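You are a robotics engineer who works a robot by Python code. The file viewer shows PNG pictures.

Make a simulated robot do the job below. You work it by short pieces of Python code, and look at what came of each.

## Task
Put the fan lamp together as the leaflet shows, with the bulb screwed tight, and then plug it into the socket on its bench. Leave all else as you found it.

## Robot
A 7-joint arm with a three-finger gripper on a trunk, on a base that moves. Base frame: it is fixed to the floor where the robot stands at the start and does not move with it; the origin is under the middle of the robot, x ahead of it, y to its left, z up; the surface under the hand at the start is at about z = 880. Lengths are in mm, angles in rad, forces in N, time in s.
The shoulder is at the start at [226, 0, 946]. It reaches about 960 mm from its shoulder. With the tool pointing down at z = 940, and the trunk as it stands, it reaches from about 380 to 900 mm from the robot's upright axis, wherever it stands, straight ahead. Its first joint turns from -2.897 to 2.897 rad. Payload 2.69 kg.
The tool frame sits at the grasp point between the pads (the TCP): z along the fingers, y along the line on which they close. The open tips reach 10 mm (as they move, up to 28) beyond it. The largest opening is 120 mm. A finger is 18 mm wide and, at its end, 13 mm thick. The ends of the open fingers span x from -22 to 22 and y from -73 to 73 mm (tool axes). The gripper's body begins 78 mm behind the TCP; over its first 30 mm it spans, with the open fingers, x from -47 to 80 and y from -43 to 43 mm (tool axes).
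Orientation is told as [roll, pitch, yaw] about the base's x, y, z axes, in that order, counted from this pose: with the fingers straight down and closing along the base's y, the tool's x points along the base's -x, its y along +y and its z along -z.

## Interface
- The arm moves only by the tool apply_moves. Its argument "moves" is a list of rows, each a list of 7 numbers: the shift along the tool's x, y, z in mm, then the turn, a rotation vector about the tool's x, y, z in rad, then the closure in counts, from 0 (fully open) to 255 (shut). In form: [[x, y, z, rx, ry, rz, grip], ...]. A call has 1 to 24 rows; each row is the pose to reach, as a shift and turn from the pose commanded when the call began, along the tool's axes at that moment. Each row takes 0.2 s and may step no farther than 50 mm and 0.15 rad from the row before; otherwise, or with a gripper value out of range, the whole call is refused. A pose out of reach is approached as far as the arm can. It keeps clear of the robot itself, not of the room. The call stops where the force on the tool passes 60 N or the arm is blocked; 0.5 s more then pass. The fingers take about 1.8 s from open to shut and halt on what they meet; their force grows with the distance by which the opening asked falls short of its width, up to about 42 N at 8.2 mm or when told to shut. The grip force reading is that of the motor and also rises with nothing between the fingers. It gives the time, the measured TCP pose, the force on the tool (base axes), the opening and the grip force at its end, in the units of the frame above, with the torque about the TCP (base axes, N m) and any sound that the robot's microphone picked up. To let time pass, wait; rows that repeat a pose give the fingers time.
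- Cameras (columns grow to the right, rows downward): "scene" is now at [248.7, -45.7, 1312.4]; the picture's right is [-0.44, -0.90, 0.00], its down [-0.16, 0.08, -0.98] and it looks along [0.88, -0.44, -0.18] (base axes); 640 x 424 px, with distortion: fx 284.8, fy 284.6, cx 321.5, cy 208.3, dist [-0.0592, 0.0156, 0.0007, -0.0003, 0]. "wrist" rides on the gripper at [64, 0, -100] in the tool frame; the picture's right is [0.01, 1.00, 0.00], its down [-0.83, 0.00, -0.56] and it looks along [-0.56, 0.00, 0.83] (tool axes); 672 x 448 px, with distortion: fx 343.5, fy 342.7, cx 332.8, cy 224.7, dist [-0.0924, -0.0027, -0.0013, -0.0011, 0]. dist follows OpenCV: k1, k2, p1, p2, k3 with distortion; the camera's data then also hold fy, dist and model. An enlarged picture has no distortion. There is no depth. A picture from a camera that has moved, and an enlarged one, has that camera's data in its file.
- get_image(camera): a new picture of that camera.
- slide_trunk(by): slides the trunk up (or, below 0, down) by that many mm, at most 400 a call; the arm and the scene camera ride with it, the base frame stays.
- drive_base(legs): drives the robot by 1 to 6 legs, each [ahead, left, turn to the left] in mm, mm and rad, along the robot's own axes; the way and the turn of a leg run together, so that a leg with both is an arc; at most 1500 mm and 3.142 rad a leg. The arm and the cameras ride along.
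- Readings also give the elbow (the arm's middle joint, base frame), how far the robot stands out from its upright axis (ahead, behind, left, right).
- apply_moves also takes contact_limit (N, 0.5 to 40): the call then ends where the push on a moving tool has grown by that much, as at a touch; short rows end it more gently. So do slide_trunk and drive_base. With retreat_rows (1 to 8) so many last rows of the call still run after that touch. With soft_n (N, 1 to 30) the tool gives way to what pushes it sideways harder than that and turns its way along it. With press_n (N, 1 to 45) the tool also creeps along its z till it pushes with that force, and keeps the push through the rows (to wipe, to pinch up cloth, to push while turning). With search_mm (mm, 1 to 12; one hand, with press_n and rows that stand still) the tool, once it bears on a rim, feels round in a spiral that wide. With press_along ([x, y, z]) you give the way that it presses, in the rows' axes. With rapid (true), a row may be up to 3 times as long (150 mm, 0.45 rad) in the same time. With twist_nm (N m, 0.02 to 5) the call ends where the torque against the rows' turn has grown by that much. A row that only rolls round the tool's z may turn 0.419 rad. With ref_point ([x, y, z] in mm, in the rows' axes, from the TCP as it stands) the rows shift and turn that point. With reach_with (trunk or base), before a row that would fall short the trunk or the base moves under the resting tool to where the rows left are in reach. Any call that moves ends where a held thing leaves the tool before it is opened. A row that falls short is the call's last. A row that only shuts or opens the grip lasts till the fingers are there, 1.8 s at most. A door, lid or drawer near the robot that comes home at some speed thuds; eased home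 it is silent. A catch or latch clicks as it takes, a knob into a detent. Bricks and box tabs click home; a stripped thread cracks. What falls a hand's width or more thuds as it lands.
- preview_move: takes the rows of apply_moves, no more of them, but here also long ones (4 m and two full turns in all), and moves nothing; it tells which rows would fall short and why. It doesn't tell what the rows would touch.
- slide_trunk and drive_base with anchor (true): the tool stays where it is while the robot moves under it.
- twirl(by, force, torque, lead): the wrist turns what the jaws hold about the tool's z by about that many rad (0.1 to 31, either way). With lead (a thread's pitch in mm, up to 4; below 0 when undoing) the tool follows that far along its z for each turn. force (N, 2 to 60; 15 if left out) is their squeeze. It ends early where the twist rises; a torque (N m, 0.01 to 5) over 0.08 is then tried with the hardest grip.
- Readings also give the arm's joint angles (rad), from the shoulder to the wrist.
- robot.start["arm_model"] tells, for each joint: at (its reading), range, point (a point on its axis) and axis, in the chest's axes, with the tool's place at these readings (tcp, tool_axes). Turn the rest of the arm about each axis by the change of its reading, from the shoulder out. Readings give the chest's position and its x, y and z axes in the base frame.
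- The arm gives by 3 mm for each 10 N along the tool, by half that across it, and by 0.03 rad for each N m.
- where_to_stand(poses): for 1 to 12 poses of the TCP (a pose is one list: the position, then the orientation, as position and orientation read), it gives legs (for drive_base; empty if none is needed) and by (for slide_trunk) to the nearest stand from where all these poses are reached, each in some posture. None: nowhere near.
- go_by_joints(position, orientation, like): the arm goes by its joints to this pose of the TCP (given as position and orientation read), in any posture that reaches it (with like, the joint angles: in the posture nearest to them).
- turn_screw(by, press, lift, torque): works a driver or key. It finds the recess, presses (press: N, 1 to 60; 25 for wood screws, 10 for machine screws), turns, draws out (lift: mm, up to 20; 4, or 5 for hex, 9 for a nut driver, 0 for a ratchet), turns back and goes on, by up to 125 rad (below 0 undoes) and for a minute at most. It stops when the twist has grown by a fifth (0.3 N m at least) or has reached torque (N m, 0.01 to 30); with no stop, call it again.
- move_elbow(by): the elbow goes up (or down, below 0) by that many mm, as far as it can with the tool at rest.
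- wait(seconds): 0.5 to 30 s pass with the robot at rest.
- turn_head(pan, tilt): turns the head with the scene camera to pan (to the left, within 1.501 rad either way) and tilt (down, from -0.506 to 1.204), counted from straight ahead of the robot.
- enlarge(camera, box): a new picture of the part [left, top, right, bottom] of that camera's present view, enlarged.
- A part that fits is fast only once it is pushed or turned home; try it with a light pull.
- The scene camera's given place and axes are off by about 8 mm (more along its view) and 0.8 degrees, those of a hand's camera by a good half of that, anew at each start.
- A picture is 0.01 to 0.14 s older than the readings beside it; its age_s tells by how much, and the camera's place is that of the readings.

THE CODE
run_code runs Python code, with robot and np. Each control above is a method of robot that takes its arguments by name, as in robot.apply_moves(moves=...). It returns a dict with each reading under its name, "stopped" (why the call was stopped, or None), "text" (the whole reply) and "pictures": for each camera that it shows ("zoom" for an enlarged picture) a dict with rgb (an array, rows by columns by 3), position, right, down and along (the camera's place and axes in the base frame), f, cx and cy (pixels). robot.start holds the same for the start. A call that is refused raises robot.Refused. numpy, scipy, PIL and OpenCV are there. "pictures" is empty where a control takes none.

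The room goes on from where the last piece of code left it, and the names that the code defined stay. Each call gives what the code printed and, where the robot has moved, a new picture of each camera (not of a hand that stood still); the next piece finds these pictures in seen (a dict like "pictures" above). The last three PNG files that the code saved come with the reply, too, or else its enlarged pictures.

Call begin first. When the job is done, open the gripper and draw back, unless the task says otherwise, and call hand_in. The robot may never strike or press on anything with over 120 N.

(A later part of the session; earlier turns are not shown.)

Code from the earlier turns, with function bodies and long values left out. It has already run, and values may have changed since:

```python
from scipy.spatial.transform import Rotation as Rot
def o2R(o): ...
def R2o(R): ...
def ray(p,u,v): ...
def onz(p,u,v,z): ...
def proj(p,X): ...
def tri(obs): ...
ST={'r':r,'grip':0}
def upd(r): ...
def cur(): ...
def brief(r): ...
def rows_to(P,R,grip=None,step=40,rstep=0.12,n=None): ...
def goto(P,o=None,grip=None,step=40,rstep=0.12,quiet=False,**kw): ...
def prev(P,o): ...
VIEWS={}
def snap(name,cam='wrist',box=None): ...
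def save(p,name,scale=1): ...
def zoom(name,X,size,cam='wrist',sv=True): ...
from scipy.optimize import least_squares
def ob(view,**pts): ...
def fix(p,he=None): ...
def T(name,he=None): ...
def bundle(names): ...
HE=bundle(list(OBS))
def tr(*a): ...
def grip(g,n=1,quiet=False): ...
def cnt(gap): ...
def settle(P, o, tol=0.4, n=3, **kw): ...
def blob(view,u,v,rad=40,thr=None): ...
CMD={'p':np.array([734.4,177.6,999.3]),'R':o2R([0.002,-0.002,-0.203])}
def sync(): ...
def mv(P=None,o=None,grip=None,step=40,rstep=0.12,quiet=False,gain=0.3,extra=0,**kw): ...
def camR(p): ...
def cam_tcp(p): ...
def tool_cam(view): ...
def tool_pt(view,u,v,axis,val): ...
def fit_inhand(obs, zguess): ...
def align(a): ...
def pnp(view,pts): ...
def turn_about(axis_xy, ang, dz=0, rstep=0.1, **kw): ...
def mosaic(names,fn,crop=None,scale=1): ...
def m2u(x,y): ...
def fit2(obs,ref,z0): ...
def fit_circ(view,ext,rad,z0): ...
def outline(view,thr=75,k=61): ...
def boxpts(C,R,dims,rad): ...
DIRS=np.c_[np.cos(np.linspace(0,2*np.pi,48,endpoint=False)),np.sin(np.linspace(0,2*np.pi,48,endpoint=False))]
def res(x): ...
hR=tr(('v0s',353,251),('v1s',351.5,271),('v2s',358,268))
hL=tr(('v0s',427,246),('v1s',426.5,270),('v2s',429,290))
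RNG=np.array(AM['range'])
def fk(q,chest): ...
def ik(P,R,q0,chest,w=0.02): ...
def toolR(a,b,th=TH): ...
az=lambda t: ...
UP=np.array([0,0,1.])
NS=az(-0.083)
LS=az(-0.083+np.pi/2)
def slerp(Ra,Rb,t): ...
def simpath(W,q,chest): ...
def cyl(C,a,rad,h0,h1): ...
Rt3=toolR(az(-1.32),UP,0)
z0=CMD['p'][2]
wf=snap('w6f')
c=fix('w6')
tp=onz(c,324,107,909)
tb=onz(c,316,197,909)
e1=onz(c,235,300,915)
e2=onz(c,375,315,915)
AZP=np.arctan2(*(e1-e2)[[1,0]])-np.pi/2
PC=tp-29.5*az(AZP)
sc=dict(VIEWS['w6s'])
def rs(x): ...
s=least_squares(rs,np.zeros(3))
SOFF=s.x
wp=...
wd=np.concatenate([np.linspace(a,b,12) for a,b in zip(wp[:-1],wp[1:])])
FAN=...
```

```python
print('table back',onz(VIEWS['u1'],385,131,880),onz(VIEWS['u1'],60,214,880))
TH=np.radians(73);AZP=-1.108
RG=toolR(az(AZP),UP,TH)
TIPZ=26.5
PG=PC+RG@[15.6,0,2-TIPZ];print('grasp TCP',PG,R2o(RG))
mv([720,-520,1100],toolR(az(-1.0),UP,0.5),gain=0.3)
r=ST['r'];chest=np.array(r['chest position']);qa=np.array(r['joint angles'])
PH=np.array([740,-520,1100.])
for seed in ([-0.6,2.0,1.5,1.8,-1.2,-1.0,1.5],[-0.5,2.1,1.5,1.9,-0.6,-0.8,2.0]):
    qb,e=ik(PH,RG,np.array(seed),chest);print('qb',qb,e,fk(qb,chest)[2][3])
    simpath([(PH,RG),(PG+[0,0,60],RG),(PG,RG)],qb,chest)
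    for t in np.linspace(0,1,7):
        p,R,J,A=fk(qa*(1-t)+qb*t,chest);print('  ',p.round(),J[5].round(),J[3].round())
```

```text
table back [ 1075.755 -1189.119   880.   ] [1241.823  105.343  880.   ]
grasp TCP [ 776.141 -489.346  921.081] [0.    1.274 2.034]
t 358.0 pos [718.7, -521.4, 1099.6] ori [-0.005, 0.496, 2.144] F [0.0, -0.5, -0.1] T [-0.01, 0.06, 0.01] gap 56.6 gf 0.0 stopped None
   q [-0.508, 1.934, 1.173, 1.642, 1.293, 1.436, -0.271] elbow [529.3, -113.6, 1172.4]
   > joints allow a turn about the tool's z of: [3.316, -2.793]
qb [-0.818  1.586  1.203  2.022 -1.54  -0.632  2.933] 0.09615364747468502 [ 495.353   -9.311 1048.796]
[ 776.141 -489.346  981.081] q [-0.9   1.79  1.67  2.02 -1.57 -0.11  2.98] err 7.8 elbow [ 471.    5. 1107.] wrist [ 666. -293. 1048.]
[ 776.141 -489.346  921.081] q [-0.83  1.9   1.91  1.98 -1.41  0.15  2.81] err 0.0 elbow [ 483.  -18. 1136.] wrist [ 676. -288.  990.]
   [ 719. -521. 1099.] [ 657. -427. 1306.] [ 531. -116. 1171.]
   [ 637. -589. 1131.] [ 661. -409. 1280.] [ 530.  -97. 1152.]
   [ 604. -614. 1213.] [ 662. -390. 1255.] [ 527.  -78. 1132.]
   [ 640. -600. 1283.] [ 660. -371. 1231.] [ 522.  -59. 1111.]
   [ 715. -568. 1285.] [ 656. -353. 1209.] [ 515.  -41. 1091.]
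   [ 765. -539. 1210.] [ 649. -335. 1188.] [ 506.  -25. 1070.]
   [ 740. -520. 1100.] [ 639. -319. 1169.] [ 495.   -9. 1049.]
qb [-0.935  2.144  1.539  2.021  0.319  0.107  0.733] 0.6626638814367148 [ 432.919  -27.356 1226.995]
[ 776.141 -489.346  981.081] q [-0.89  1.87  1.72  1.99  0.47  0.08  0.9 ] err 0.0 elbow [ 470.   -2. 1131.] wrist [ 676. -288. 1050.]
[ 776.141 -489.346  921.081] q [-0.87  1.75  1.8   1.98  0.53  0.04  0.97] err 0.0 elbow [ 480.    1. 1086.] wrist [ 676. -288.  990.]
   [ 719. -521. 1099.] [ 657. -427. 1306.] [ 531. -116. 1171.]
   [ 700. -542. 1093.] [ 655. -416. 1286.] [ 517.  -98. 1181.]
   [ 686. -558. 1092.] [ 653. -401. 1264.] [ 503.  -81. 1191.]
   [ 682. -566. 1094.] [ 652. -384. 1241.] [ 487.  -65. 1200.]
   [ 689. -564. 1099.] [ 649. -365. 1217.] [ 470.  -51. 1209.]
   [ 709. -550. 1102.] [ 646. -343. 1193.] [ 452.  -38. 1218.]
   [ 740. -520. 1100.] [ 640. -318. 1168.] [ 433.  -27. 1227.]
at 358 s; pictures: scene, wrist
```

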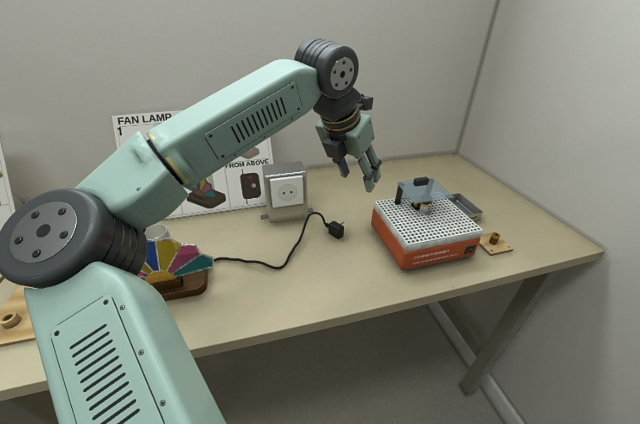

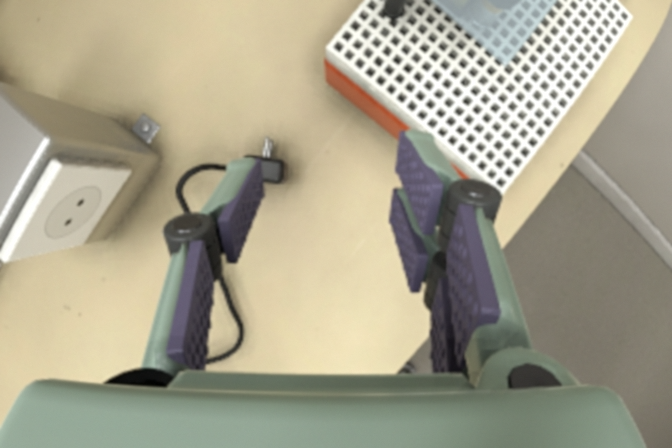

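```python
SKC=np.array([872.5,-407.1,977.9])
RI=toolR(NS,LS,TH)
PLUG_T=np.array([-15.6,0,TIPZ-2])
def tcp_for(face_gap): # distance between the plug's front face and the socket's face
    return SKC-NS*(11+face_gap)-RI@PLUG_T
print(tcp_for(0),tcp_for(45))
def ik2(P,R,q0,chest,ez):
    def f(q):
        p,Rq,J,_=fk(q,chest)
        return np.r_[(p-P)/100,Rot.from_matrix(R.T@Rq).as_rotvec()*2,0.002*(q-q0),(J[3][2]-ez)/2000]
    s=least_squares(f,np.clip(q0,RNG[:,0]+0.03,RNG[:,1]-0.03),bounds=(RNG[:,0]+0.02,RNG[:,1]-0.02));return s.x,np.linalg.norm(s.fun[:6])*100
for by in(-350,-420,-480):
  for ez in(1200,1120):
    chest=np.array([126,by,1030.]);q=np.array([-1.1,2.0,1.5,2.0,0.5,-0.6,0.8]);print('by',by,ez)
    for P,R in ((PH,RG),(PG,RG),(np.array([760,-450,990]),toolR(az(-0.6),UP,TH)),(tcp_for(70),slerp(toolR(NS,UP,TH),RI,0.5)),(tcp_for(50),RI),(tcp_for(0),RI)):
        q,e=ik2(P,R,q,chest,ez);J=fk(q,chest)[2];print('  ',q.round(2),'%.1f'%e,J[3].round(),J[5].round())
```

```text
[ 844.565 -382.618  977.9  ] [ 799.72  -378.888  977.9  ]
by -350 1200
   [-1.18  2.05  1.47  2.04  0.13  0.3   1.02] 0.0 [ 379.  -70. 1200.] [ 639. -319. 1169.]
   [-0.94  2.11  2.12  1.97 -1.15  0.48  2.5 ] 0.0 [ 439. -112. 1200.] [ 676. -288.  990.]
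   [-1.23  2.08  1.71  2.33 -0.03 -0.39  1.16] 0.0 [ 366.  -63. 1200.] [ 574. -323. 1059.]
   [-1.25  2.09  1.81  2.39  0.07 -0.74  0.21] 0.0 [ 359.  -60. 1200.] [ 555. -310. 1027.]
   [-1.13  2.11  2.04  2.3   0.59 -0.87 -0.96] 0.0 [ 389.  -75. 1200.] [ 576. -291.  978.]
   [-1.01  2.11  2.09  2.14  0.59 -0.83 -1.04] 0.0 [ 421.  -97. 1200.] [ 626. -295.  978.]
by -350 1120
   [-1.14  1.8   1.33  2.04  0.88  0.43  0.39] 0.0 [ 404.  -48. 1120.] [ 639. -319. 1169.]
   [-1.06  1.85  1.88  1.97 -0.43  0.27  1.94] 0.0 [ 425.  -61. 1119.] [ 676. -288.  990.]
   [-1.25  1.83  1.59  2.33 -0.47 -0.46  1.75] 0.0 [ 370.  -31. 1120.] [ 574. -323. 1059.]
   [-1.3   1.83  1.69  2.39 -0.11 -0.74  0.59] 0.0 [ 354.  -24. 1120.] [ 555. -310. 1027.]
   [-1.25  1.85  1.87  2.3   0.48 -0.73 -0.63] 0.0 [ 370.  -30. 1120.] [ 576. -291.  978.]
   [-1.14  1.85  1.89  2.14  0.49 -0.69 -0.69] 0.0 [ 404.  -48. 1120.] [ 626. -295.  978.]
by -420 1200
   [-1.32  2.05  1.49  2.   -0.06  0.46  1.26] 0.0 [ 338. -121. 1200.] [ 639. -319. 1169.]
   [-1.05  2.11  2.15  1.92 -0.93  0.6   2.33] 0.0 [ 411. -159. 1200.] [ 676. -288.  990.]
   [-1.4   2.08  1.72  2.29  0.32 -0.22  0.87] 0.0 [ 315. -113. 1199.] [ 574. -323. 1059.]
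   [-1.42  2.09  1.83  2.34  0.27 -0.55  0.08] 0.0 [ 307. -111. 1200.] [ 555. -310. 1027.]
   [-1.29  2.11  2.06  2.24  0.83 -0.76 -1.15] 0.0 [ 345. -124. 1200.] [ 576. -291.  978.]
   [-1.15  2.11  2.11  2.09  0.82 -0.75 -1.23] 0.0 [ 385. -143. 1200.] [ 626. -295.  978.]
by -420 1120
   [-1.28  1.8   1.34  2.    0.57  0.53  0.73] 0.0 [ 359.  -96. 1120.] [ 639. -319. 1169.]
   [-1.18  1.85  1.89  1.92 -0.3   0.43  1.85] 0.0 [ 389. -110. 1120.] [ 676. -288.  990.]
   [-1.42  1.83  1.6   2.29 -0.63 -0.26  1.97] 0.0 [ 313.  -81. 1120.] [ 574. -323. 1059.]
   [-1.47  1.84  1.7   2.34 -0.05 -0.52  0.58] 0.0 [ 294.  -76. 1120.] [ 555. -310. 1027.]
   [-1.4   1.85  1.88  2.24  0.7  -0.57 -0.83] 0.0 [ 318.  -82. 1120.] [ 576. -291.  978.]
   [-1.28  1.85  1.89  2.09  0.71 -0.55 -0.89] 0.0 [ 360.  -96. 1120.] [ 626. -295.  978.]
by -480 1200
   [-1.41  2.06  1.52  1.94 -0.14  0.61  1.37] 0.0 [ 310. -172. 1200.] [ 639. -319. 1169.]
   [-1.11  2.12  2.19  1.85 -0.81  0.73  2.25] 0.0 [ 392. -207. 1200.] [ 676. -288.  990.]
   [-1.51  2.08  1.75  2.22  1.29 -0.14 -0.04] 0.0 [ 281. -165. 1200.] [ 574. -323. 1059.]
   [-1.53  2.09  1.86  2.26  0.55 -0.42 -0.16] 0.0 [ 272. -164. 1200.] [ 555. -310. 1027.]
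   [-1.38  2.11  2.08  2.16  1.06 -0.71 -1.37] 0.0 [ 316. -174. 1200.] [ 576. -291.  978.]
   [-1.23  2.12  2.15  2.02  1.04 -0.71 -1.44] 0.0 [ 360. -190. 1200.] [ 626. -295.  978.]
by -480 1120
   [-1.38  1.8   1.36  1.94  0.39  0.64  0.93] 0.0 [ 326. -144. 1120.] [ 639. -319. 1169.]
   [-1.26  1.86  1.9   1.85 -0.25  0.58  1.83] 0.0 [ 364. -158. 1120.] [ 676. -288.  990.]
   [-1.54  1.83  1.61  2.22 -1.26 -0.12  2.64] 0.0 [ 273. -133. 1120.] [ 574. -323. 1059.]
   [-1.59  1.84  1.71  2.26  0.03 -0.34  0.53] 0.0 [ 254. -131. 1120.] [ 555. -310. 1027.]
   [-1.5   1.85  1.88  2.16  0.99 -0.46 -1.11] 0.0 [ 283. -134. 1120.] [ 576. -291.  978.]
   [-1.37  1.86  1.91  2.02  0.99 -0.46 -1.16] 0.0 [ 329. -145. 1120.] [ 626. -295.  978.]
at 358 s; pictures: none, as the robot has not moved
```

```python
r=ST['r'];chest=np.array(r['chest position']);qa=np.array(r['joint angles'])
q=np.array([-0.8,2.1,2.0,2.0,1.5,-0.35,-0.2]);QS=[]
for P,R in ((PG,RG),(PG+[0,0,40],RG),(PG+[0,0,80],RG),(np.array([765,-450,990]),toolR(az(-0.6),UP,TH)),(tcp_for(60),slerp(toolR(NS,UP,TH),RI,0.5)),(tcp_for(50),RI),(tcp_for(0),RI)):
    q,e=ik2(P,R,q,chest,1200);J=fk(q,chest)[2];print('  ',q.round(2),'%.1f'%e,J[3].round(),J[5].round());QS.append(q)
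for t in np.linspace(0,1,7):
    p,R,J,A=fk(qa*(1-t)+QS[2]*t,chest);print('  ',p.round(),J[5].round(),J[3].round())
```

```text
[-0.72  2.11  2.12  1.98  1.53 -0.38 -0.28] 0.0 [ 485.  -63. 1200.] [ 676. -288.  990.]
   [-0.8   2.1   1.96  1.99  1.7  -0.26 -0.46] 0.0 [ 470.  -44. 1200.] [ 676. -288. 1030.]
   [-0.86  2.09  1.83  1.98  2.06 -0.17 -0.85] 0.0 [ 458.  -30. 1200.] [ 676. -288. 1070.]
   [-0.93  1.99  1.68  2.29  2.84  0.65 -1.76] 0.4 [ 450.   -5. 1174.] [ 579. -323. 1059.]
   [-0.99  1.68  1.59  2.34  2.84  1.04 -2.34] 8.6 [ 451.   31. 1069.] [ 567. -311. 1039.]
   [-0.82  0.49  1.03  2.3   2.84  0.92 -1.82] 6.9 [ 375. -134.  723.] [ 580. -282.  981.]
   [-0.76  0.64  1.03  2.13  2.84  0.83 -1.91] 7.2 [ 411. -113.  752.] [ 630. -287.  982.]
   [ 719. -521. 1099.] [ 657. -427. 1306.] [ 531. -116. 1171.]
   [ 767. -527. 1084.] [ 666. -420. 1268.] [ 521. -101. 1176.]
   [ 804. -526. 1073.] [ 674. -405. 1228.] [ 511.  -86. 1181.]
   [ 825. -521. 1062.] [ 680. -384. 1187.] [ 499.  -71. 1186.]
   [ 827. -514. 1047.] [ 684. -357. 1147.] [ 486.  -57. 1191.]
   [ 811. -504. 1026.] [ 682. -324. 1107.] [ 473.  -43. 1195.]
   [ 776. -489. 1001.] [ 676. -288. 1070.] [ 458.  -30. 1200.]
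at 358 s; pictures: none, as the robot has not moved
```

```python
mv([745,-515,1060],toolR(az(AZP),UP,0.9),grip=cnt(51),gain=0.3)
r=upd(robot.move_elbow(by=40));brief(r)
prev(PG+[0,0,70],RG)
mv(PG+[-10,-10,90],RG,gain=0.3,rstep=0.06,step=15)
```

```text
t 359.2 pos [744.9, -516.3, 1059.5] ori [0.003, 0.899, 2.037] F [-0.4, 0.9, -0.6] T [-0.04, 0.02, 0.03] gap 50.2 gf 0.1 stopped None
   q [-0.681, 1.618, 1.145, 1.883, 1.51, 1.068, -0.15] elbow [524.5, -45.4, 1065.1]
   > joints allow a turn about the tool's z of: [3.142, -3.142]
t 359.9 pos [744.9, -516.1, 1059.4] ori [0.004, 0.9, 2.037] F [-0.1, -0.8, -0.3] T [-0.02, 0.03, 0.01] gap 50.2 gf 0.1 stopped None
   q [-0.716, 1.705, 1.21, 1.883, 1.435, 0.974, -0.14] elbow [516.4, -43.3, 1093.9]
every row is in reach
t 361.6 pos [765.6, -499.9, 1010.7] ori [0.003, 1.272, 2.036] F [0.3, 0.7, 0.4] T [0.02, -0.02, 0.01] gap 50.2 gf 0.1 stopped None
   q [-0.853, 1.375, 1.312, 2.011, 1.665, 0.613, -0.023] elbow [484.5, -4.1, 972.5]
   > joints allow a turn about the tool's z of: [2.967, -3.142]
at 362 s; pictures: scene, wrist
```

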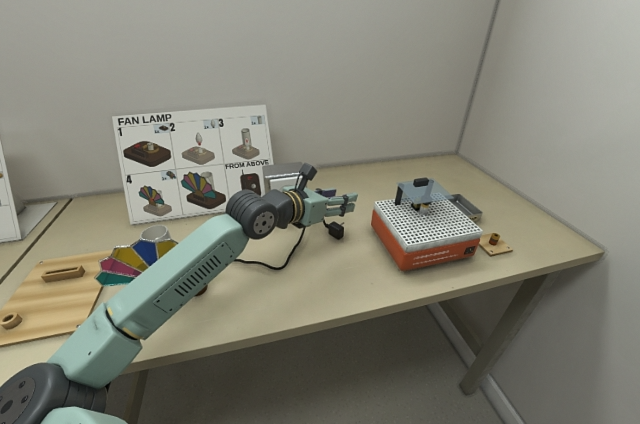

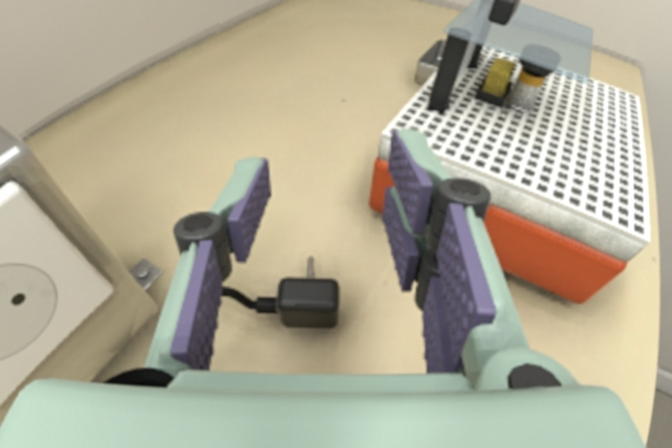

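```python
mv(PG+[-5,-5,60],RG,gain=0.3,step=15)
for k in range(3):
    r=upd(robot.move_elbow(by=100));brief(r)
```

```text
t 362.7 pos [771.4, -494.1, 980.9] ori [-0.001, 1.273, 2.031] F [0.9, -0.4, 0.4] T [0.04, 0.01, 0.03] gap 50.2 gf 0.1 stopped None
   q [-0.871, 1.325, 1.361, 2.005, 1.677, 0.588, 0.037] elbow [477.3, -2.0, 954.7]
   > joints allow a turn about the tool's z of: [2.967, -3.142]
t 363.9 pos [771.6, -493.9, 980.8] ori [0.002, 1.27, 2.038] F [1.0, -1.1, 0.4] T [0.03, -0.02, 0.0] gap 50.2 gf 0.1 stopped None
   q [-0.906, 1.663, 1.566, 2.005, 1.449, 0.265, 0.037] elbow [475.6, 11.1, 1059.2]
t 366.4 pos [771.2, -494.1, 980.9] ori [0.0, 1.269, 2.033] F [-0.1, -0.5, 0.4] T [0.04, -0.02, 0.02] gap 50.2 gf 0.0 stopped None
   q [-0.88, 1.941, 1.752, 2.004, -0.426, 0.058, 1.742] elbow [470.4, -8.6, 1148.6]
t 367.9 pos [771.5, -495.1, 981.1] ori [-0.001, 1.276, 2.032] F [0.9, 1.0, 1.3] T [-0.02, -0.01, 0.01] gap 50.2 gf 0.0 stopped None
   q [-0.813, 2.159, 1.927, 2.004, -1.442, 0.26, 2.616] elbow [461.3, -49.9, 1214.9]
   > out of reach, approached as far as the arm can: row 1
at 368 s; pictures: scene, wrist
```

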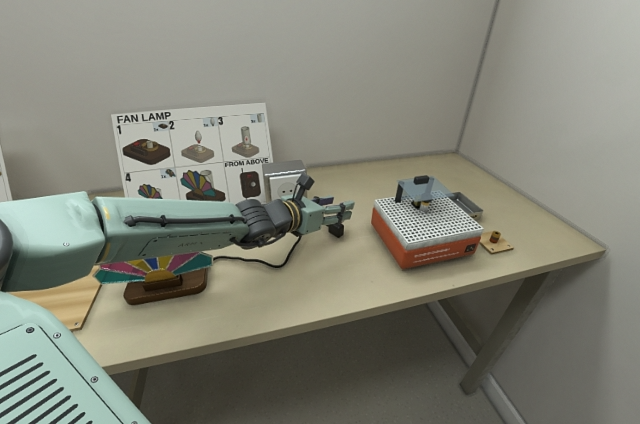

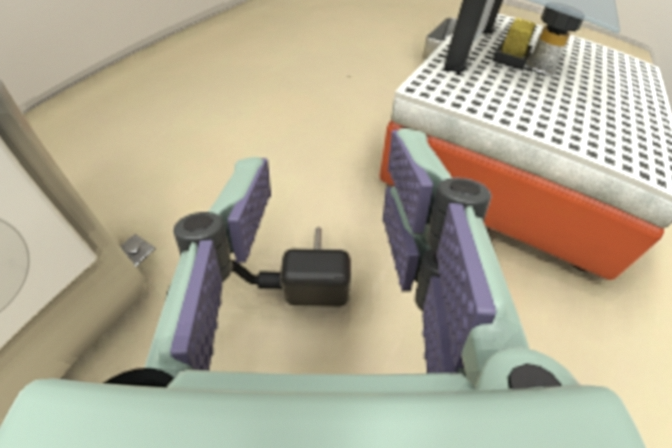

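```python
mv(PG+[-25,-15,130],RG,gain=0.3,step=15)
r=ST['r'];chest=np.array(r['chest position']);qa=np.array(r['joint angles'])
Pn=PG+[-25,-15,70]
qb,e=ik2(Pn,RG,np.array([-0.83,2.14,1.9,2.0,1.6,-0.3,-0.4]),chest,1213);print(qb,e)
for t in np.linspace(0,1,9):
    p,R,J,A=fk(qa*(1-t)+qb*t,chest);print('  ',p.round(),J[5].round(),J[3].round())
```

```text
t 369.4 pos [752.3, -504.4, 1051.7] ori [-0.004, 1.269, 2.031] F [0.1, -0.8, 0.1] T [0.02, 0.0, -0.02] gap 50.2 gf 0.1 stopped None
   q [-0.92, 2.168, 1.682, 2.033, -0.834, 0.119, 1.932] elbow [436.2, -33.0, 1221.4]
   > joints allow a turn about the tool's z of: [2.967, -5.061]
[-0.849  2.141  1.85   2.068  1.533 -0.195 -0.355] 0.00021579665382985439
   [ 752. -504. 1053.] [ 652. -303. 1123.] [ 436.  -31. 1226.]
   [ 756. -498. 1033.] [ 652. -303. 1115.] [ 439.  -32. 1225.]
   [ 763. -491. 1019.] [ 652. -303. 1107.] [ 441.  -33. 1223.]
   [ 769. -487. 1009.] [ 652. -303. 1099.] [ 444.  -34. 1221.]
   [ 774. -485. 1004.] [ 652. -303. 1091.] [ 446.  -35. 1220.]
   [ 776. -486. 1001.] [ 652. -303. 1083.] [ 449.  -36. 1218.]
   [ 773. -490.  999.] [ 652. -303. 1075.] [ 451.  -37. 1216.]
   [ 765. -497.  997.] [ 651. -303. 1068.] [ 453.  -38. 1215.]
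   [ 751. -504.  991.] [ 651. -303. 1060.] [ 456.  -39. 1213.]
at 369 s; pictures: scene, wrist
```

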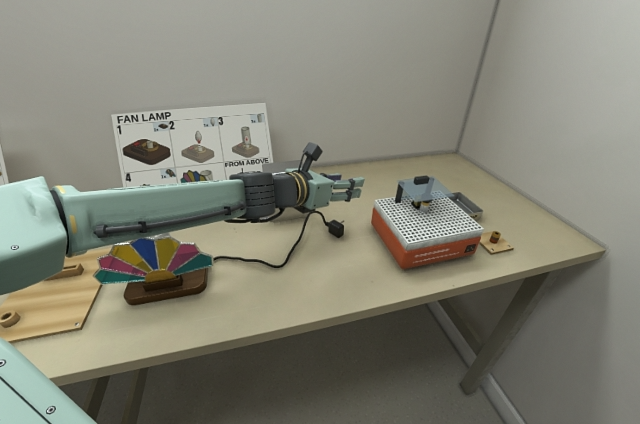

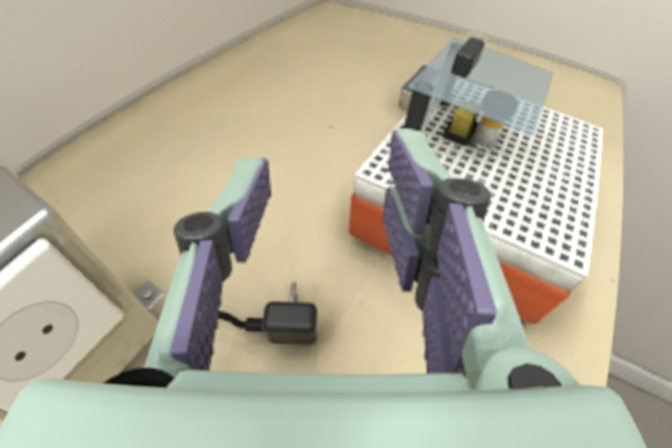

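```python
r=upd(robot.go_by_joints(position=[float(x) for x in Pn],orientation=[float(x) for x in R2o(RG)],like=[float(x) for x in qb]));brief(r);sync()
mv(PG+[0,0,35],RG,gain=0.3,step=12)
zoom('x0',PC,110);zoom('x0s',PC+[-20,30,20],220,'scene')
```

```text
t 372.9 pos [750.7, -503.6, 992.1] ori [-0.005, 1.274, 2.029] F [-0.1, -0.7, 0.1] T [0.02, 0.03, 0.02] gap 50.2 gf 0.0 stopped None
   q [-0.864, 2.098, 1.815, 2.068, 1.541, -0.15, -0.337] elbow [457.9, -32.1, 1201.3]
t 374.0 pos [776.6, -490.4, 955.9] ori [-0.007, 1.274, 2.025] F [0.3, -0.9, -1.1] T [-0.03, 0.0, 0.01] gap 50.2 gf 0.0 stopped None
   q [-0.831, 2.016, 1.895, 1.988, 1.792, -0.18, -0.497] elbow [474.6, -27.5, 1171.7]
   > joints allow a turn about the tool's z of: [4.363, -2.618]
at 374 s; pictures: scene, wrist, x0.png, x0s.png
```

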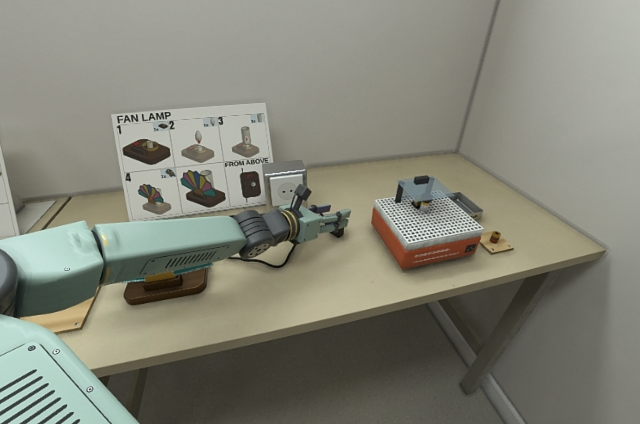

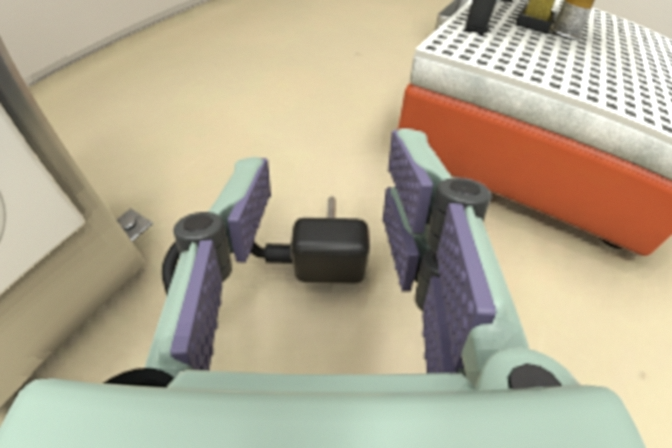

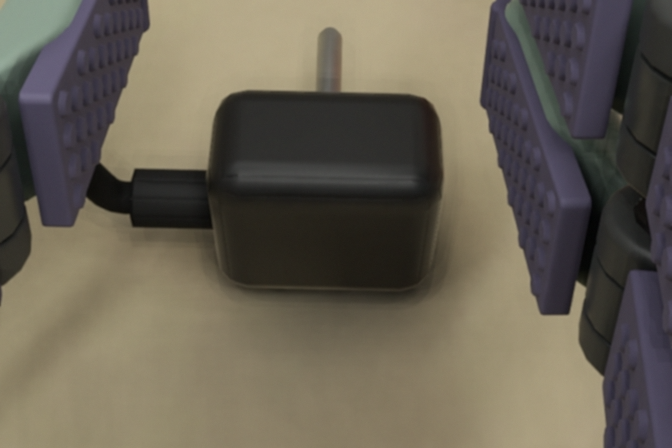

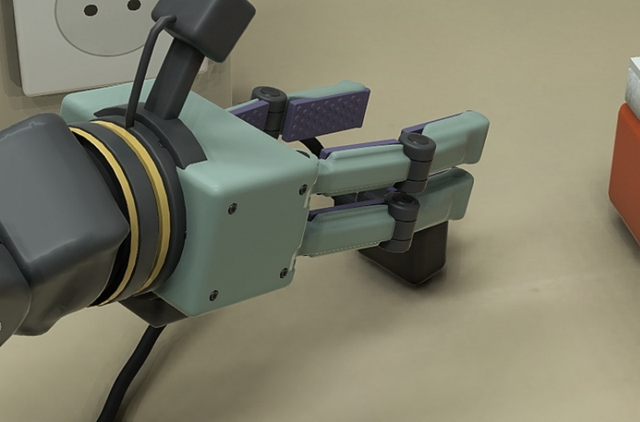

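```python
A_=az(AZP);C_=az(AZP+np.pi/2)
Pt=PG-45*A_-32*C_
mv(Pt+[0,0,35],RG,gain=0.3,step=12,quiet=True)
mv(Pt+[0,0,3],RG,gain=0.3,contact_limit=2.5)
r=mv(Pt+[0,0,-17],RG,gain=0,contact_limit=2.5,step=1.0)
Z0=r['position'][2]
zoom('x1s',Pt+[-10,20,-10],200,'scene')
mv(Pt+[0,0,35],RG,gain=0.3,step=12,quiet=True)
mv(PG+[0,0,35],RG,gain=0.3,step=12)
zoom('x1',PC,110)
```

```text
t 377.1 pos [728.6, -464.8, 924.0] ori [-0.009, 1.274, 2.025] F [-0.3, 0.1, 0.2] T [0.01, 0.01, -0.04] gap 50.2 gf 0.1 stopped None
   q [-1.018, 1.744, 1.765, 2.155, 1.78, 0.042, -0.25] elbow [444.4, 36.7, 1082.9]
   > joints allow a turn about the tool's z of: [4.363, -3.142]
t 381.1 pos [727.0, -463.3, 908.2] ori [-0.003, 1.274, 2.032] F [1.1, 0.3, 0.8] T [-0.01, 0.0, 0.0] gap 50.2 gf 0.1 stopped stopped in row 18: the force on the tool changed by as much as was asked; the commanded pose now lies on the row's line, as far along as the tool got
   q [-1.021, 1.677, 1.77, 2.152, 1.817, 0.073, -0.23] elbow [442.5, 38.4, 1061.2]
   > joints allow a turn about the tool's z of: [4.189, -3.142]
   > stopped in row 18: the force on the tool changed by as much as was asked; the commanded pose now lies on the row's line, as far along as the tool got
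t 384.1 pos [777.5, -489.8, 957.4] ori [0.013, 1.277, 2.045] F [-0.2, -0.7, 0.3] T [-0.01, -0.03, 0.01] gap 50.2 gf 0.2 stopped None
   q [-0.829, 2.021, 1.901, 1.988, 1.782, -0.19, -0.496] elbow [471.8, -26.4, 1177.3]
   > joints allow a turn about the tool's z of: [4.363, -2.618]
at 384 s; pictures: scene, wrist, x1s.png, x1.png
```

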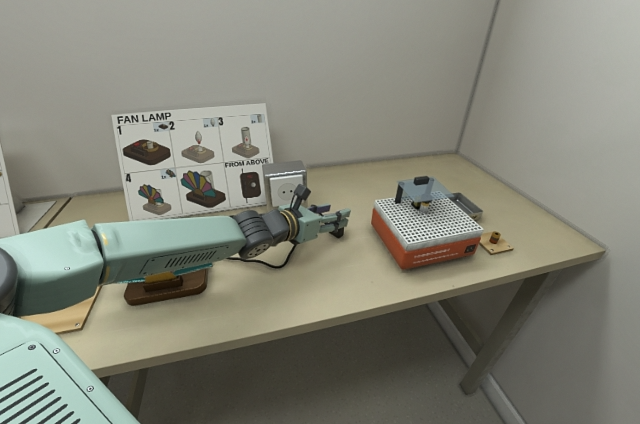

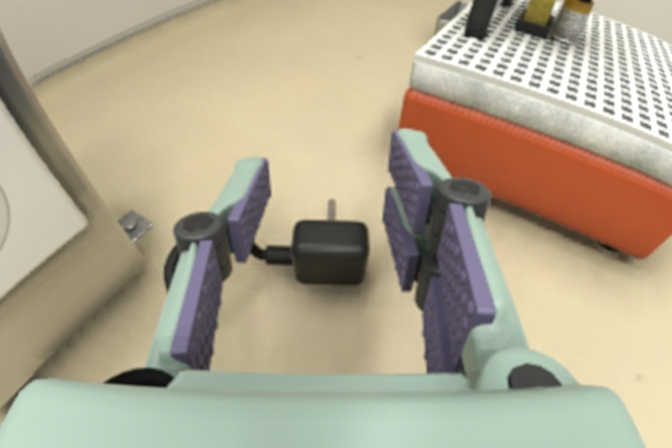

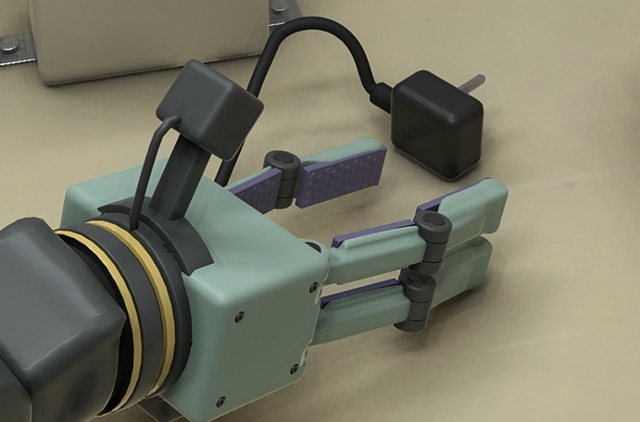

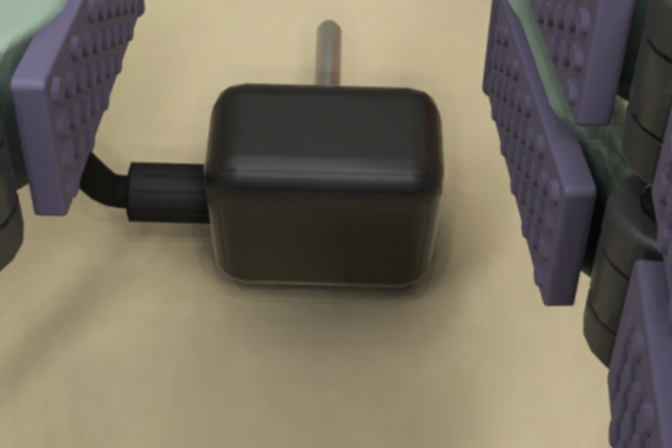

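```python
def fit_plug(view,ol,C0,R0_,dims=(22.4,39.5,35.5),rad=5.1,pin=None,free_rot=True):
    c=tool_cam(view);ol=np.array(ol,float)
    def res(x):
        R=R0_@Rot.from_rotvec(x[3:]).as_matrix()
        out=(proj(c,boxpts(x[:3],R,dims,rad))@DIRS.T).max(0)-(ol@DIRS.T).max(0)
        o2=(proj(c,x[:3]+R@[29.5,0,9.5])[0]-pin)*2 if pin is not None else []
        return np.r_[out/2,np.array(o2)/2,x[3:]/(0.05 if free_rot else 0.003)]
    s=least_squares(res,np.r_[C0,0,0,0],loss='soft_l1');return s.x,np.std(s.fun)*2
RPT=RG.T@np.stack([A_,C_,UP],1)  # plug axes (a,c,b) in the tool frame
ol=[(234,85),(412,89),(430,97),(440,120),(443,183),(437,245),(429,272),(412,286),(240,282),(223,270),(213,230),(204,178),(209,115),(216,95)]
x,e=fit_plug('x1',ol,[-50,0,35],RPT,pin=(329,25),free_rot=False);print(x,e)
print('expected',RG.T@(PC-CMD['p']),CMD['p'])
print('world by size',CMD['p']+RG@x[:3])
# pad corners in the same camera model
z=snap('x1b','wrist',[220,110,440,300]);save(z,'x1b.png')
```

```text
[-54.291   1.828  41.277  -0.002  -0.001  -0.012] 2.388596516239712
expected [-49.538   0.304  34.558] [ 776.549 -489.482  956.477]
world by size [ 785.45  -511.416  892.49 ]
at 384 s; pictures: x1b.png
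```

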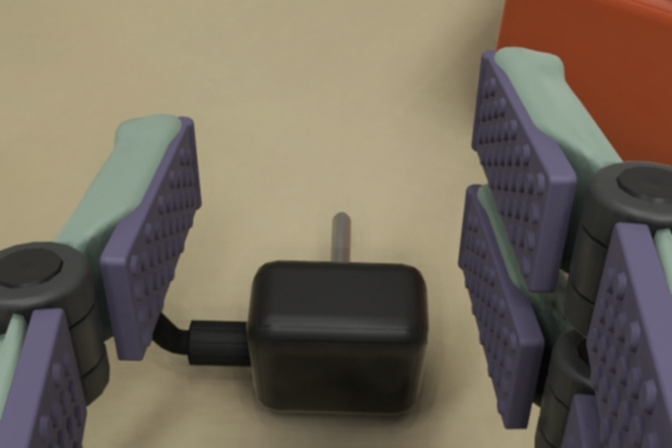

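```python
for nm,u,v,val in (('thumb tip near',192,119,9),('thumb tip far',201,206,-9),('up tip near',484,52,22),('up tip far',472,145,4),('low tip near',469,186,-4),('low tip far',458,264,-22),('thumb top far',141,358,-9),('low top far',506,424,-22),('up top far',534,287,4)):
    print(nm,tool_pt('x1b',u,v,0,val))
x,e=fit_plug('x1',ol,[-50,0,35],RPT,dims=(22,38,35),pin=(329,25),free_rot=False);print(x,e,CMD['p']+RG@x[:3])
```

```text
thumb tip near [  9.    -23.129  19.43 ]
thumb tip far [ -9.    -23.555  22.335]
up tip near [22.    23.493 16.317]
up tip far [ 4.    24.274 21.778]
low tip near [-4.    24.605 21.971]
low tip far [-22.     24.633  24.237]
thumb top far [ -9.    -25.272 -20.751]
low top far [-22.     26.443 -19.201]
up top far [  4.     26.276 -21.429]
[-50.97    1.813  37.003  -0.003  -0.001  -0.011] 1.9585888941318883 [ 784.071 -508.62   896.916]
at 384 s; pictures: none, as the robot has not moved
```

```python
HE[0]+=2.5
PC2=PC+2.7*A_-1.3*C_;PC2[2]=898
PG2=PC2-19.9*A_;PG2[2]=920.3;print(PG2,PG)
mv(PG2+[0,0,25],RG,gain=0.2,step=12,quiet=True)
r=mv(PG2,RG,gain=0.2,contact_limit=2,step=2)
z=snap('x2','wrist',[240,110,420,260]);save(z,'x2.png');zoom('x2s',PC+[-10,10,10],150,'scene')
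```

```text
[ 775.722 -491.419  920.3  ] [ 776.141 -489.346  921.081]
t 387.7 pos [776.1, -490.0, 919.9] ori [-0.007, 1.272, 2.029] F [-0.6, 0.1, 0.0] T [0.02, 0.0, -0.01] gap 50.2 gf 0.1 stopped None
   q [-0.838, 1.871, 1.885, 1.986, 1.756, -0.108, -0.333] elbow [485.0, -13.9, 1124.2]
   > joints allow a turn about the tool's z of: [4.363, -2.618]
at 388 s; pictures: scene, wrist, x2.png, x2s.png
```

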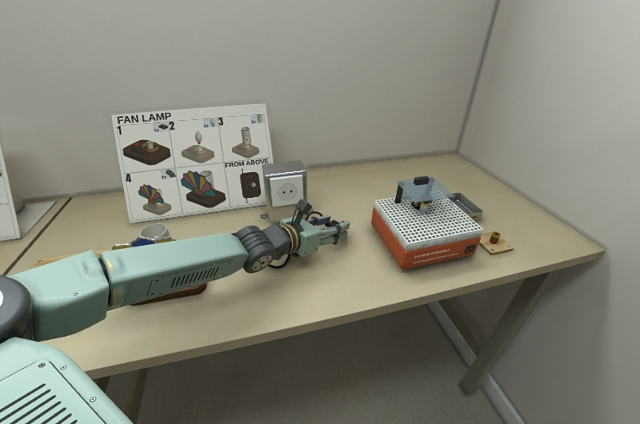

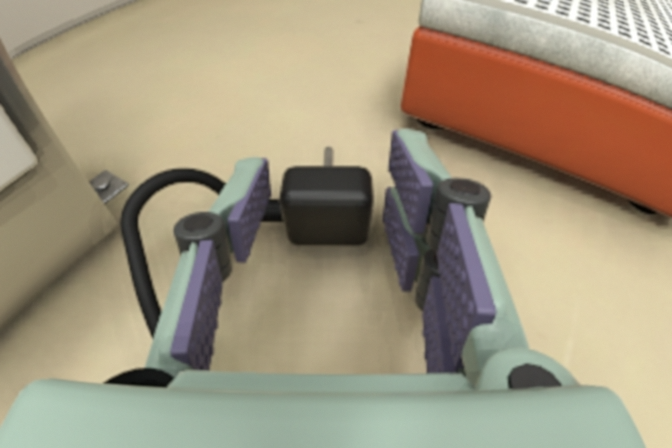

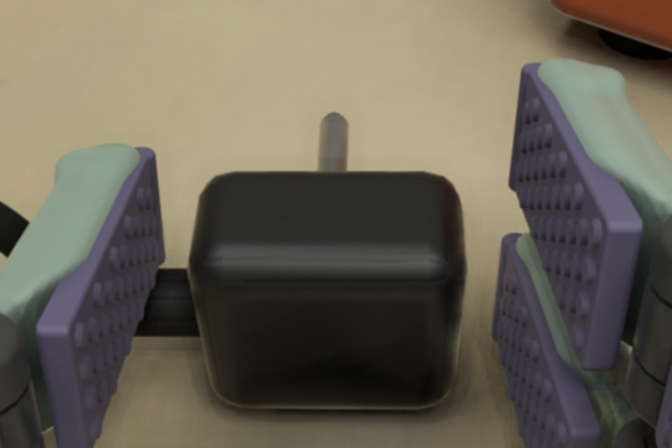

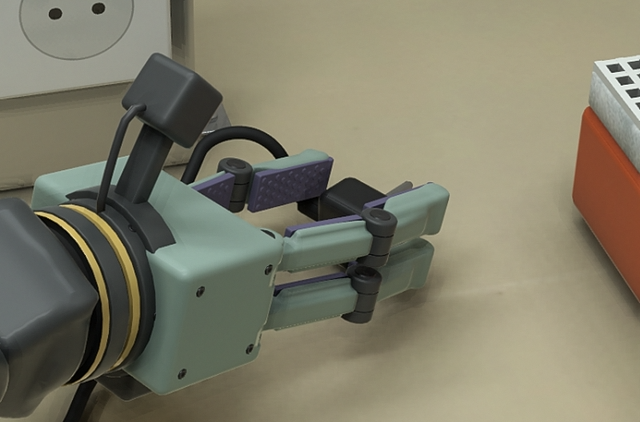

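```python
ol=[(220,173),(432,173),(452,186),(463,220),(467,275),(461,350),(452,394),(432,408),(236,407),(213,393),(200,340),(189,270),(195,210),(204,187)]
x,e=fit_plug('x2',ol,[-15,0,25],RPT,dims=(22,38,35),pin=(334,120),free_rot=False);print(x,e)
mv(grip=cnt(44),gain=0,quiet=True)
mv(grip=cnt(35),gain=0,extra=3)
z=snap('x3','wrist',[240,110,420,260]);save(z,'x3.png')
```

```text
[-14.231   0.181  26.335  -0.005  -0.001  -0.002] 2.027932903274784
t 389.7 pos [776.2, -490.0, 919.8] ori [-0.01, 1.272, 2.027] F [1.1, 0.0, 0.3] T [-0.01, -0.01, 0.0] gap 39.7 gf 20.4 stopped None
   q [-0.838, 1.869, 1.883, 1.986, 1.756, -0.106, -0.333] elbow [485.0, -13.9, 1124.2]
   > mean force: [-0.08, -0.05, 0.07]
   > joints allow a turn about the tool's z of: [4.363, -2.618]
at 390 s; pictures: scene, wrist, x3.png
```

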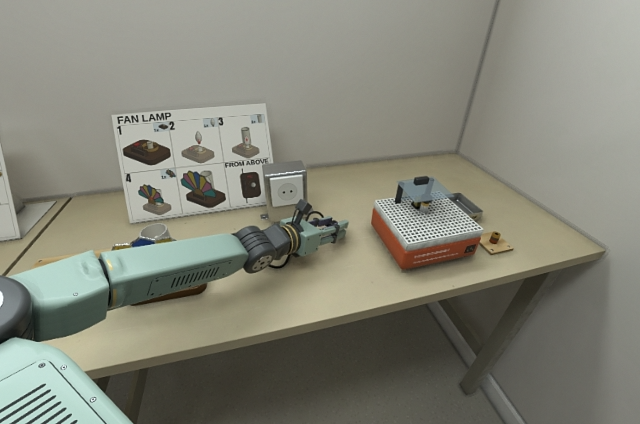

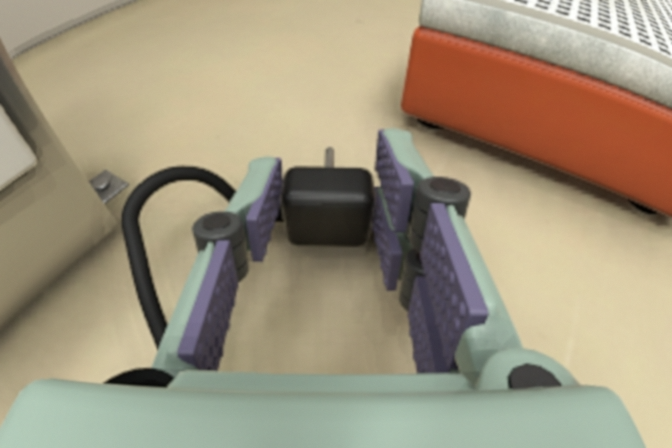

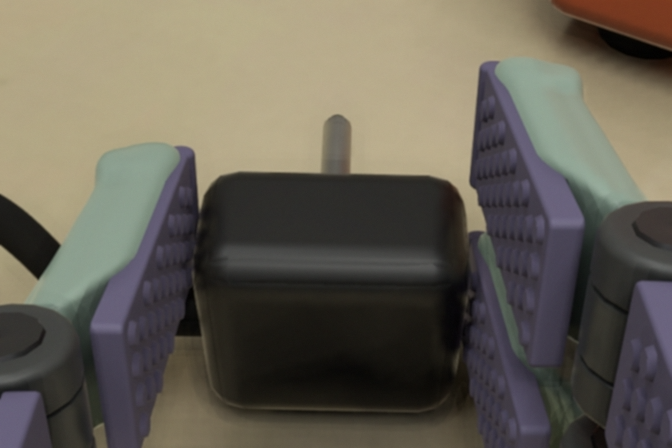

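```python
mv(grip=cnt(30.5),gain=0,extra=2)
PLUG_T=np.array([-14.4,0.5,26.3])
def plug_to(C,a,b,**kw):
    R=toolR(a,b,TH);return mv(np.array(C,float)-R@PLUG_T,R,**kw)
r=mv(CMD['p']+[0,0,25],gain=0.2,contact_limit=5,step=5)
z=snap('x4','wrist',[240,110,420,260]);save(z,'x4.png')
plug_to([785,-495,935],az(-0.7),UP,gain=0.3,rstep=0.05,step=10)
plug_to([790,-460,955],az(-0.25),UP,gain=0.3,rstep=0.05,step=10)
z=snap('x5','wrist',[240,110,420,260]);save(z,'x5.png')
```

```text
t 390.7 pos [776.2, -490.0, 919.8] ori [-0.01, 1.272, 2.027] F [-0.3, 0.2, 0.6] T [0.03, -0.01, 0.0] gap 39.7 gf 40.7 stopped None
   q [-0.838, 1.869, 1.883, 1.986, 1.756, -0.106, -0.333] elbow [485.0, -13.9, 1124.2]
   > mean force: [0.04, -0.06, 0.15]
   > joints allow a turn about the tool's z of: [4.363, -2.618]
t 392.2 pos [776.8, -491.0, 946.4] ori [-0.007, 1.272, 2.028] F [-0.5, 0.0, -1.3] T [0.04, 0.02, 0.01] gap 39.7 gf 40.5 stopped None
   q [-0.827, 1.984, 1.899, 1.988, 1.763, -0.166, -0.44] elbow [477.7, -27.5, 1161.1]
   > joints allow a turn about the tool's z of: [4.363, -2.618]
t 394.5 pos [769.3, -480.9, 956.5] ori [0.003, 1.271, 2.438] F [0.1, -0.2, -0.8] T [0.04, 0.02, 0.01] gap 39.7 gf 40.6 stopped None
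   q [-0.862, 1.269, 1.419, 2.222, 2.543, 0.846, -0.815] elbow [475.1, -11.8, 924.1]
   > joints allow a turn about the tool's z of: [4.538, -2.967]
t 397.0 pos [769.2, -452.8, 976.8] ori [-0.008, 1.273, 2.883] F [0.2, -1.0, -1.4] T [0.03, 0.01, -0.04] gap 39.7 gf 40.1 stopped None
   q [-0.691, 1.33, 1.4, 2.297, 2.855, 1.429, -1.22] elbow [518.4, -54.2, 948.1]
   > joints allow a turn about the tool's z of: [5.061, -1.745]
at 397 s; pictures: scene, wrist, x4.png, x5.png
```

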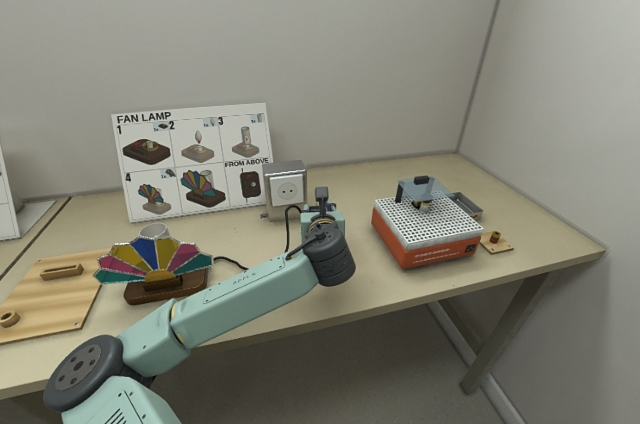

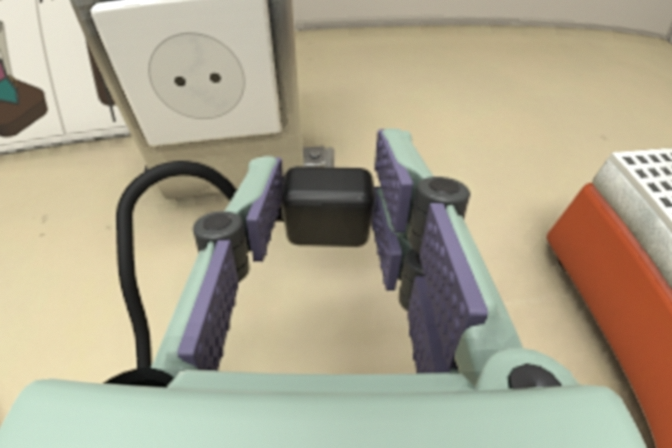

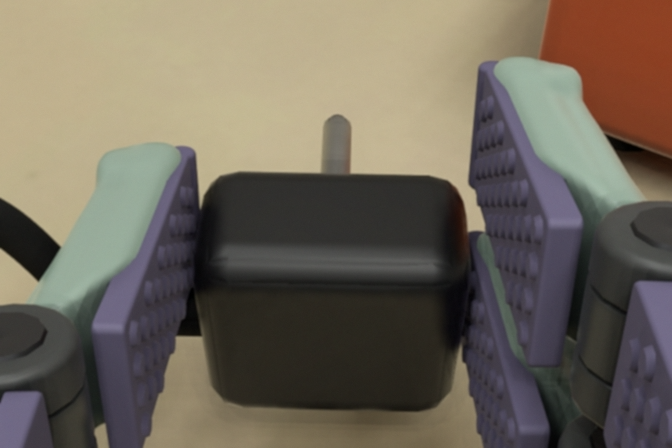

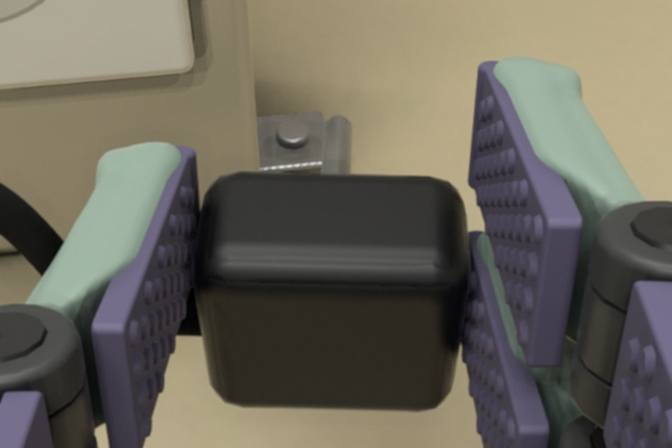

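```python
plug_to([785,-490,965],az(-0.65),UP,gain=0.3,rstep=0.05,step=10)
plug_to([780,-500,975],az(-0.9),UP,gain=0.3,rstep=0.05,step=10)
r=ST['r'];chest=np.array(r['chest position']);qa=np.array(r['joint angles'])
Rn=toolR(az(-0.45),UP,TH);Pn=np.array([785,-465,965])-Rn@PLUG_T
qb,e=ik2(Pn,Rn,np.array([-0.9,2.1,1.85,2.3,0.1,-0.7,1.0]),chest,1200);print(qb,e)
for t in np.linspace(0,1,9):
    p,R,J,A=fk(qa*(1-t)+qb*t,chest);print('  ',(p+R@PLUG_T).round(),R[:,0].round(2),J[5].round(),J[3].round())
```

```text
t 399.1 pos [768.9, -477.1, 985.6] ori [-0.002, 1.276, 2.491] F [-0.6, 0.5, -0.8] T [-0.01, 0.04, -0.01] gap 39.7 gf 40.0 stopped None
   q [-0.846, 1.368, 1.386, 2.244, 2.55, 0.909, -0.942] elbow [486.5, -4.0, 960.4]
   > joints allow a turn about the tool's z of: [4.712, -2.967]
t 400.7 pos [768.3, -481.7, 996.0] ori [0.001, 1.275, 2.245] F [-0.2, -0.2, -0.5] T [0.04, 0.04, 0.0] gap 39.7 gf 40.3 stopped None
   q [-0.918, 1.529, 1.431, 2.136, 2.155, 0.539, -0.651] elbow [470.6, 16.3, 1012.8]
   > joints allow a turn about the tool's z of: [4.538, -2.967]
[-0.831  2.101  1.713  2.308 -0.345 -0.859  1.233] 0.0003305485997114743
   [ 781. -500.  974.] [ 0.18 -0.23  0.96] [ 629. -307. 1064.] [ 473.   15. 1012.]
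   [ 726. -543.  981.] [ 0.16 -0.22  0.96] [ 620. -318. 1065.] [ 475.   12. 1037.]
   [ 685. -571. 1002.] [ 0.15 -0.15  0.98] [ 612. -328. 1065.] [ 477.    8. 1061.]
   [ 667. -588. 1027.] [ 0.16 -0.05  0.99] [ 603. -336. 1064.] [ 478.    3. 1085.]
   [ 672. -593. 1047.] [0.17 0.05 0.98] [ 595. -343. 1063.] [ 477.   -4. 1109.]
   [ 697. -586. 1054.] [0.17 0.11 0.98] [ 587. -348. 1061.] [ 476.  -12. 1133.]
   [ 733. -564. 1041.] [0.17 0.11 0.98] [ 579. -353. 1059.] [ 473.  -21. 1156.]
   [ 766. -524. 1010.] [0.19 0.02 0.98] [ 571. -356. 1057.] [ 469.  -31. 1178.]
   [ 785. -465.  965.] [ 0.26 -0.13  0.96] [ 564. -358. 1055.] [ 463.  -42. 1200.]
at 401 s; pictures: scene, wrist
```

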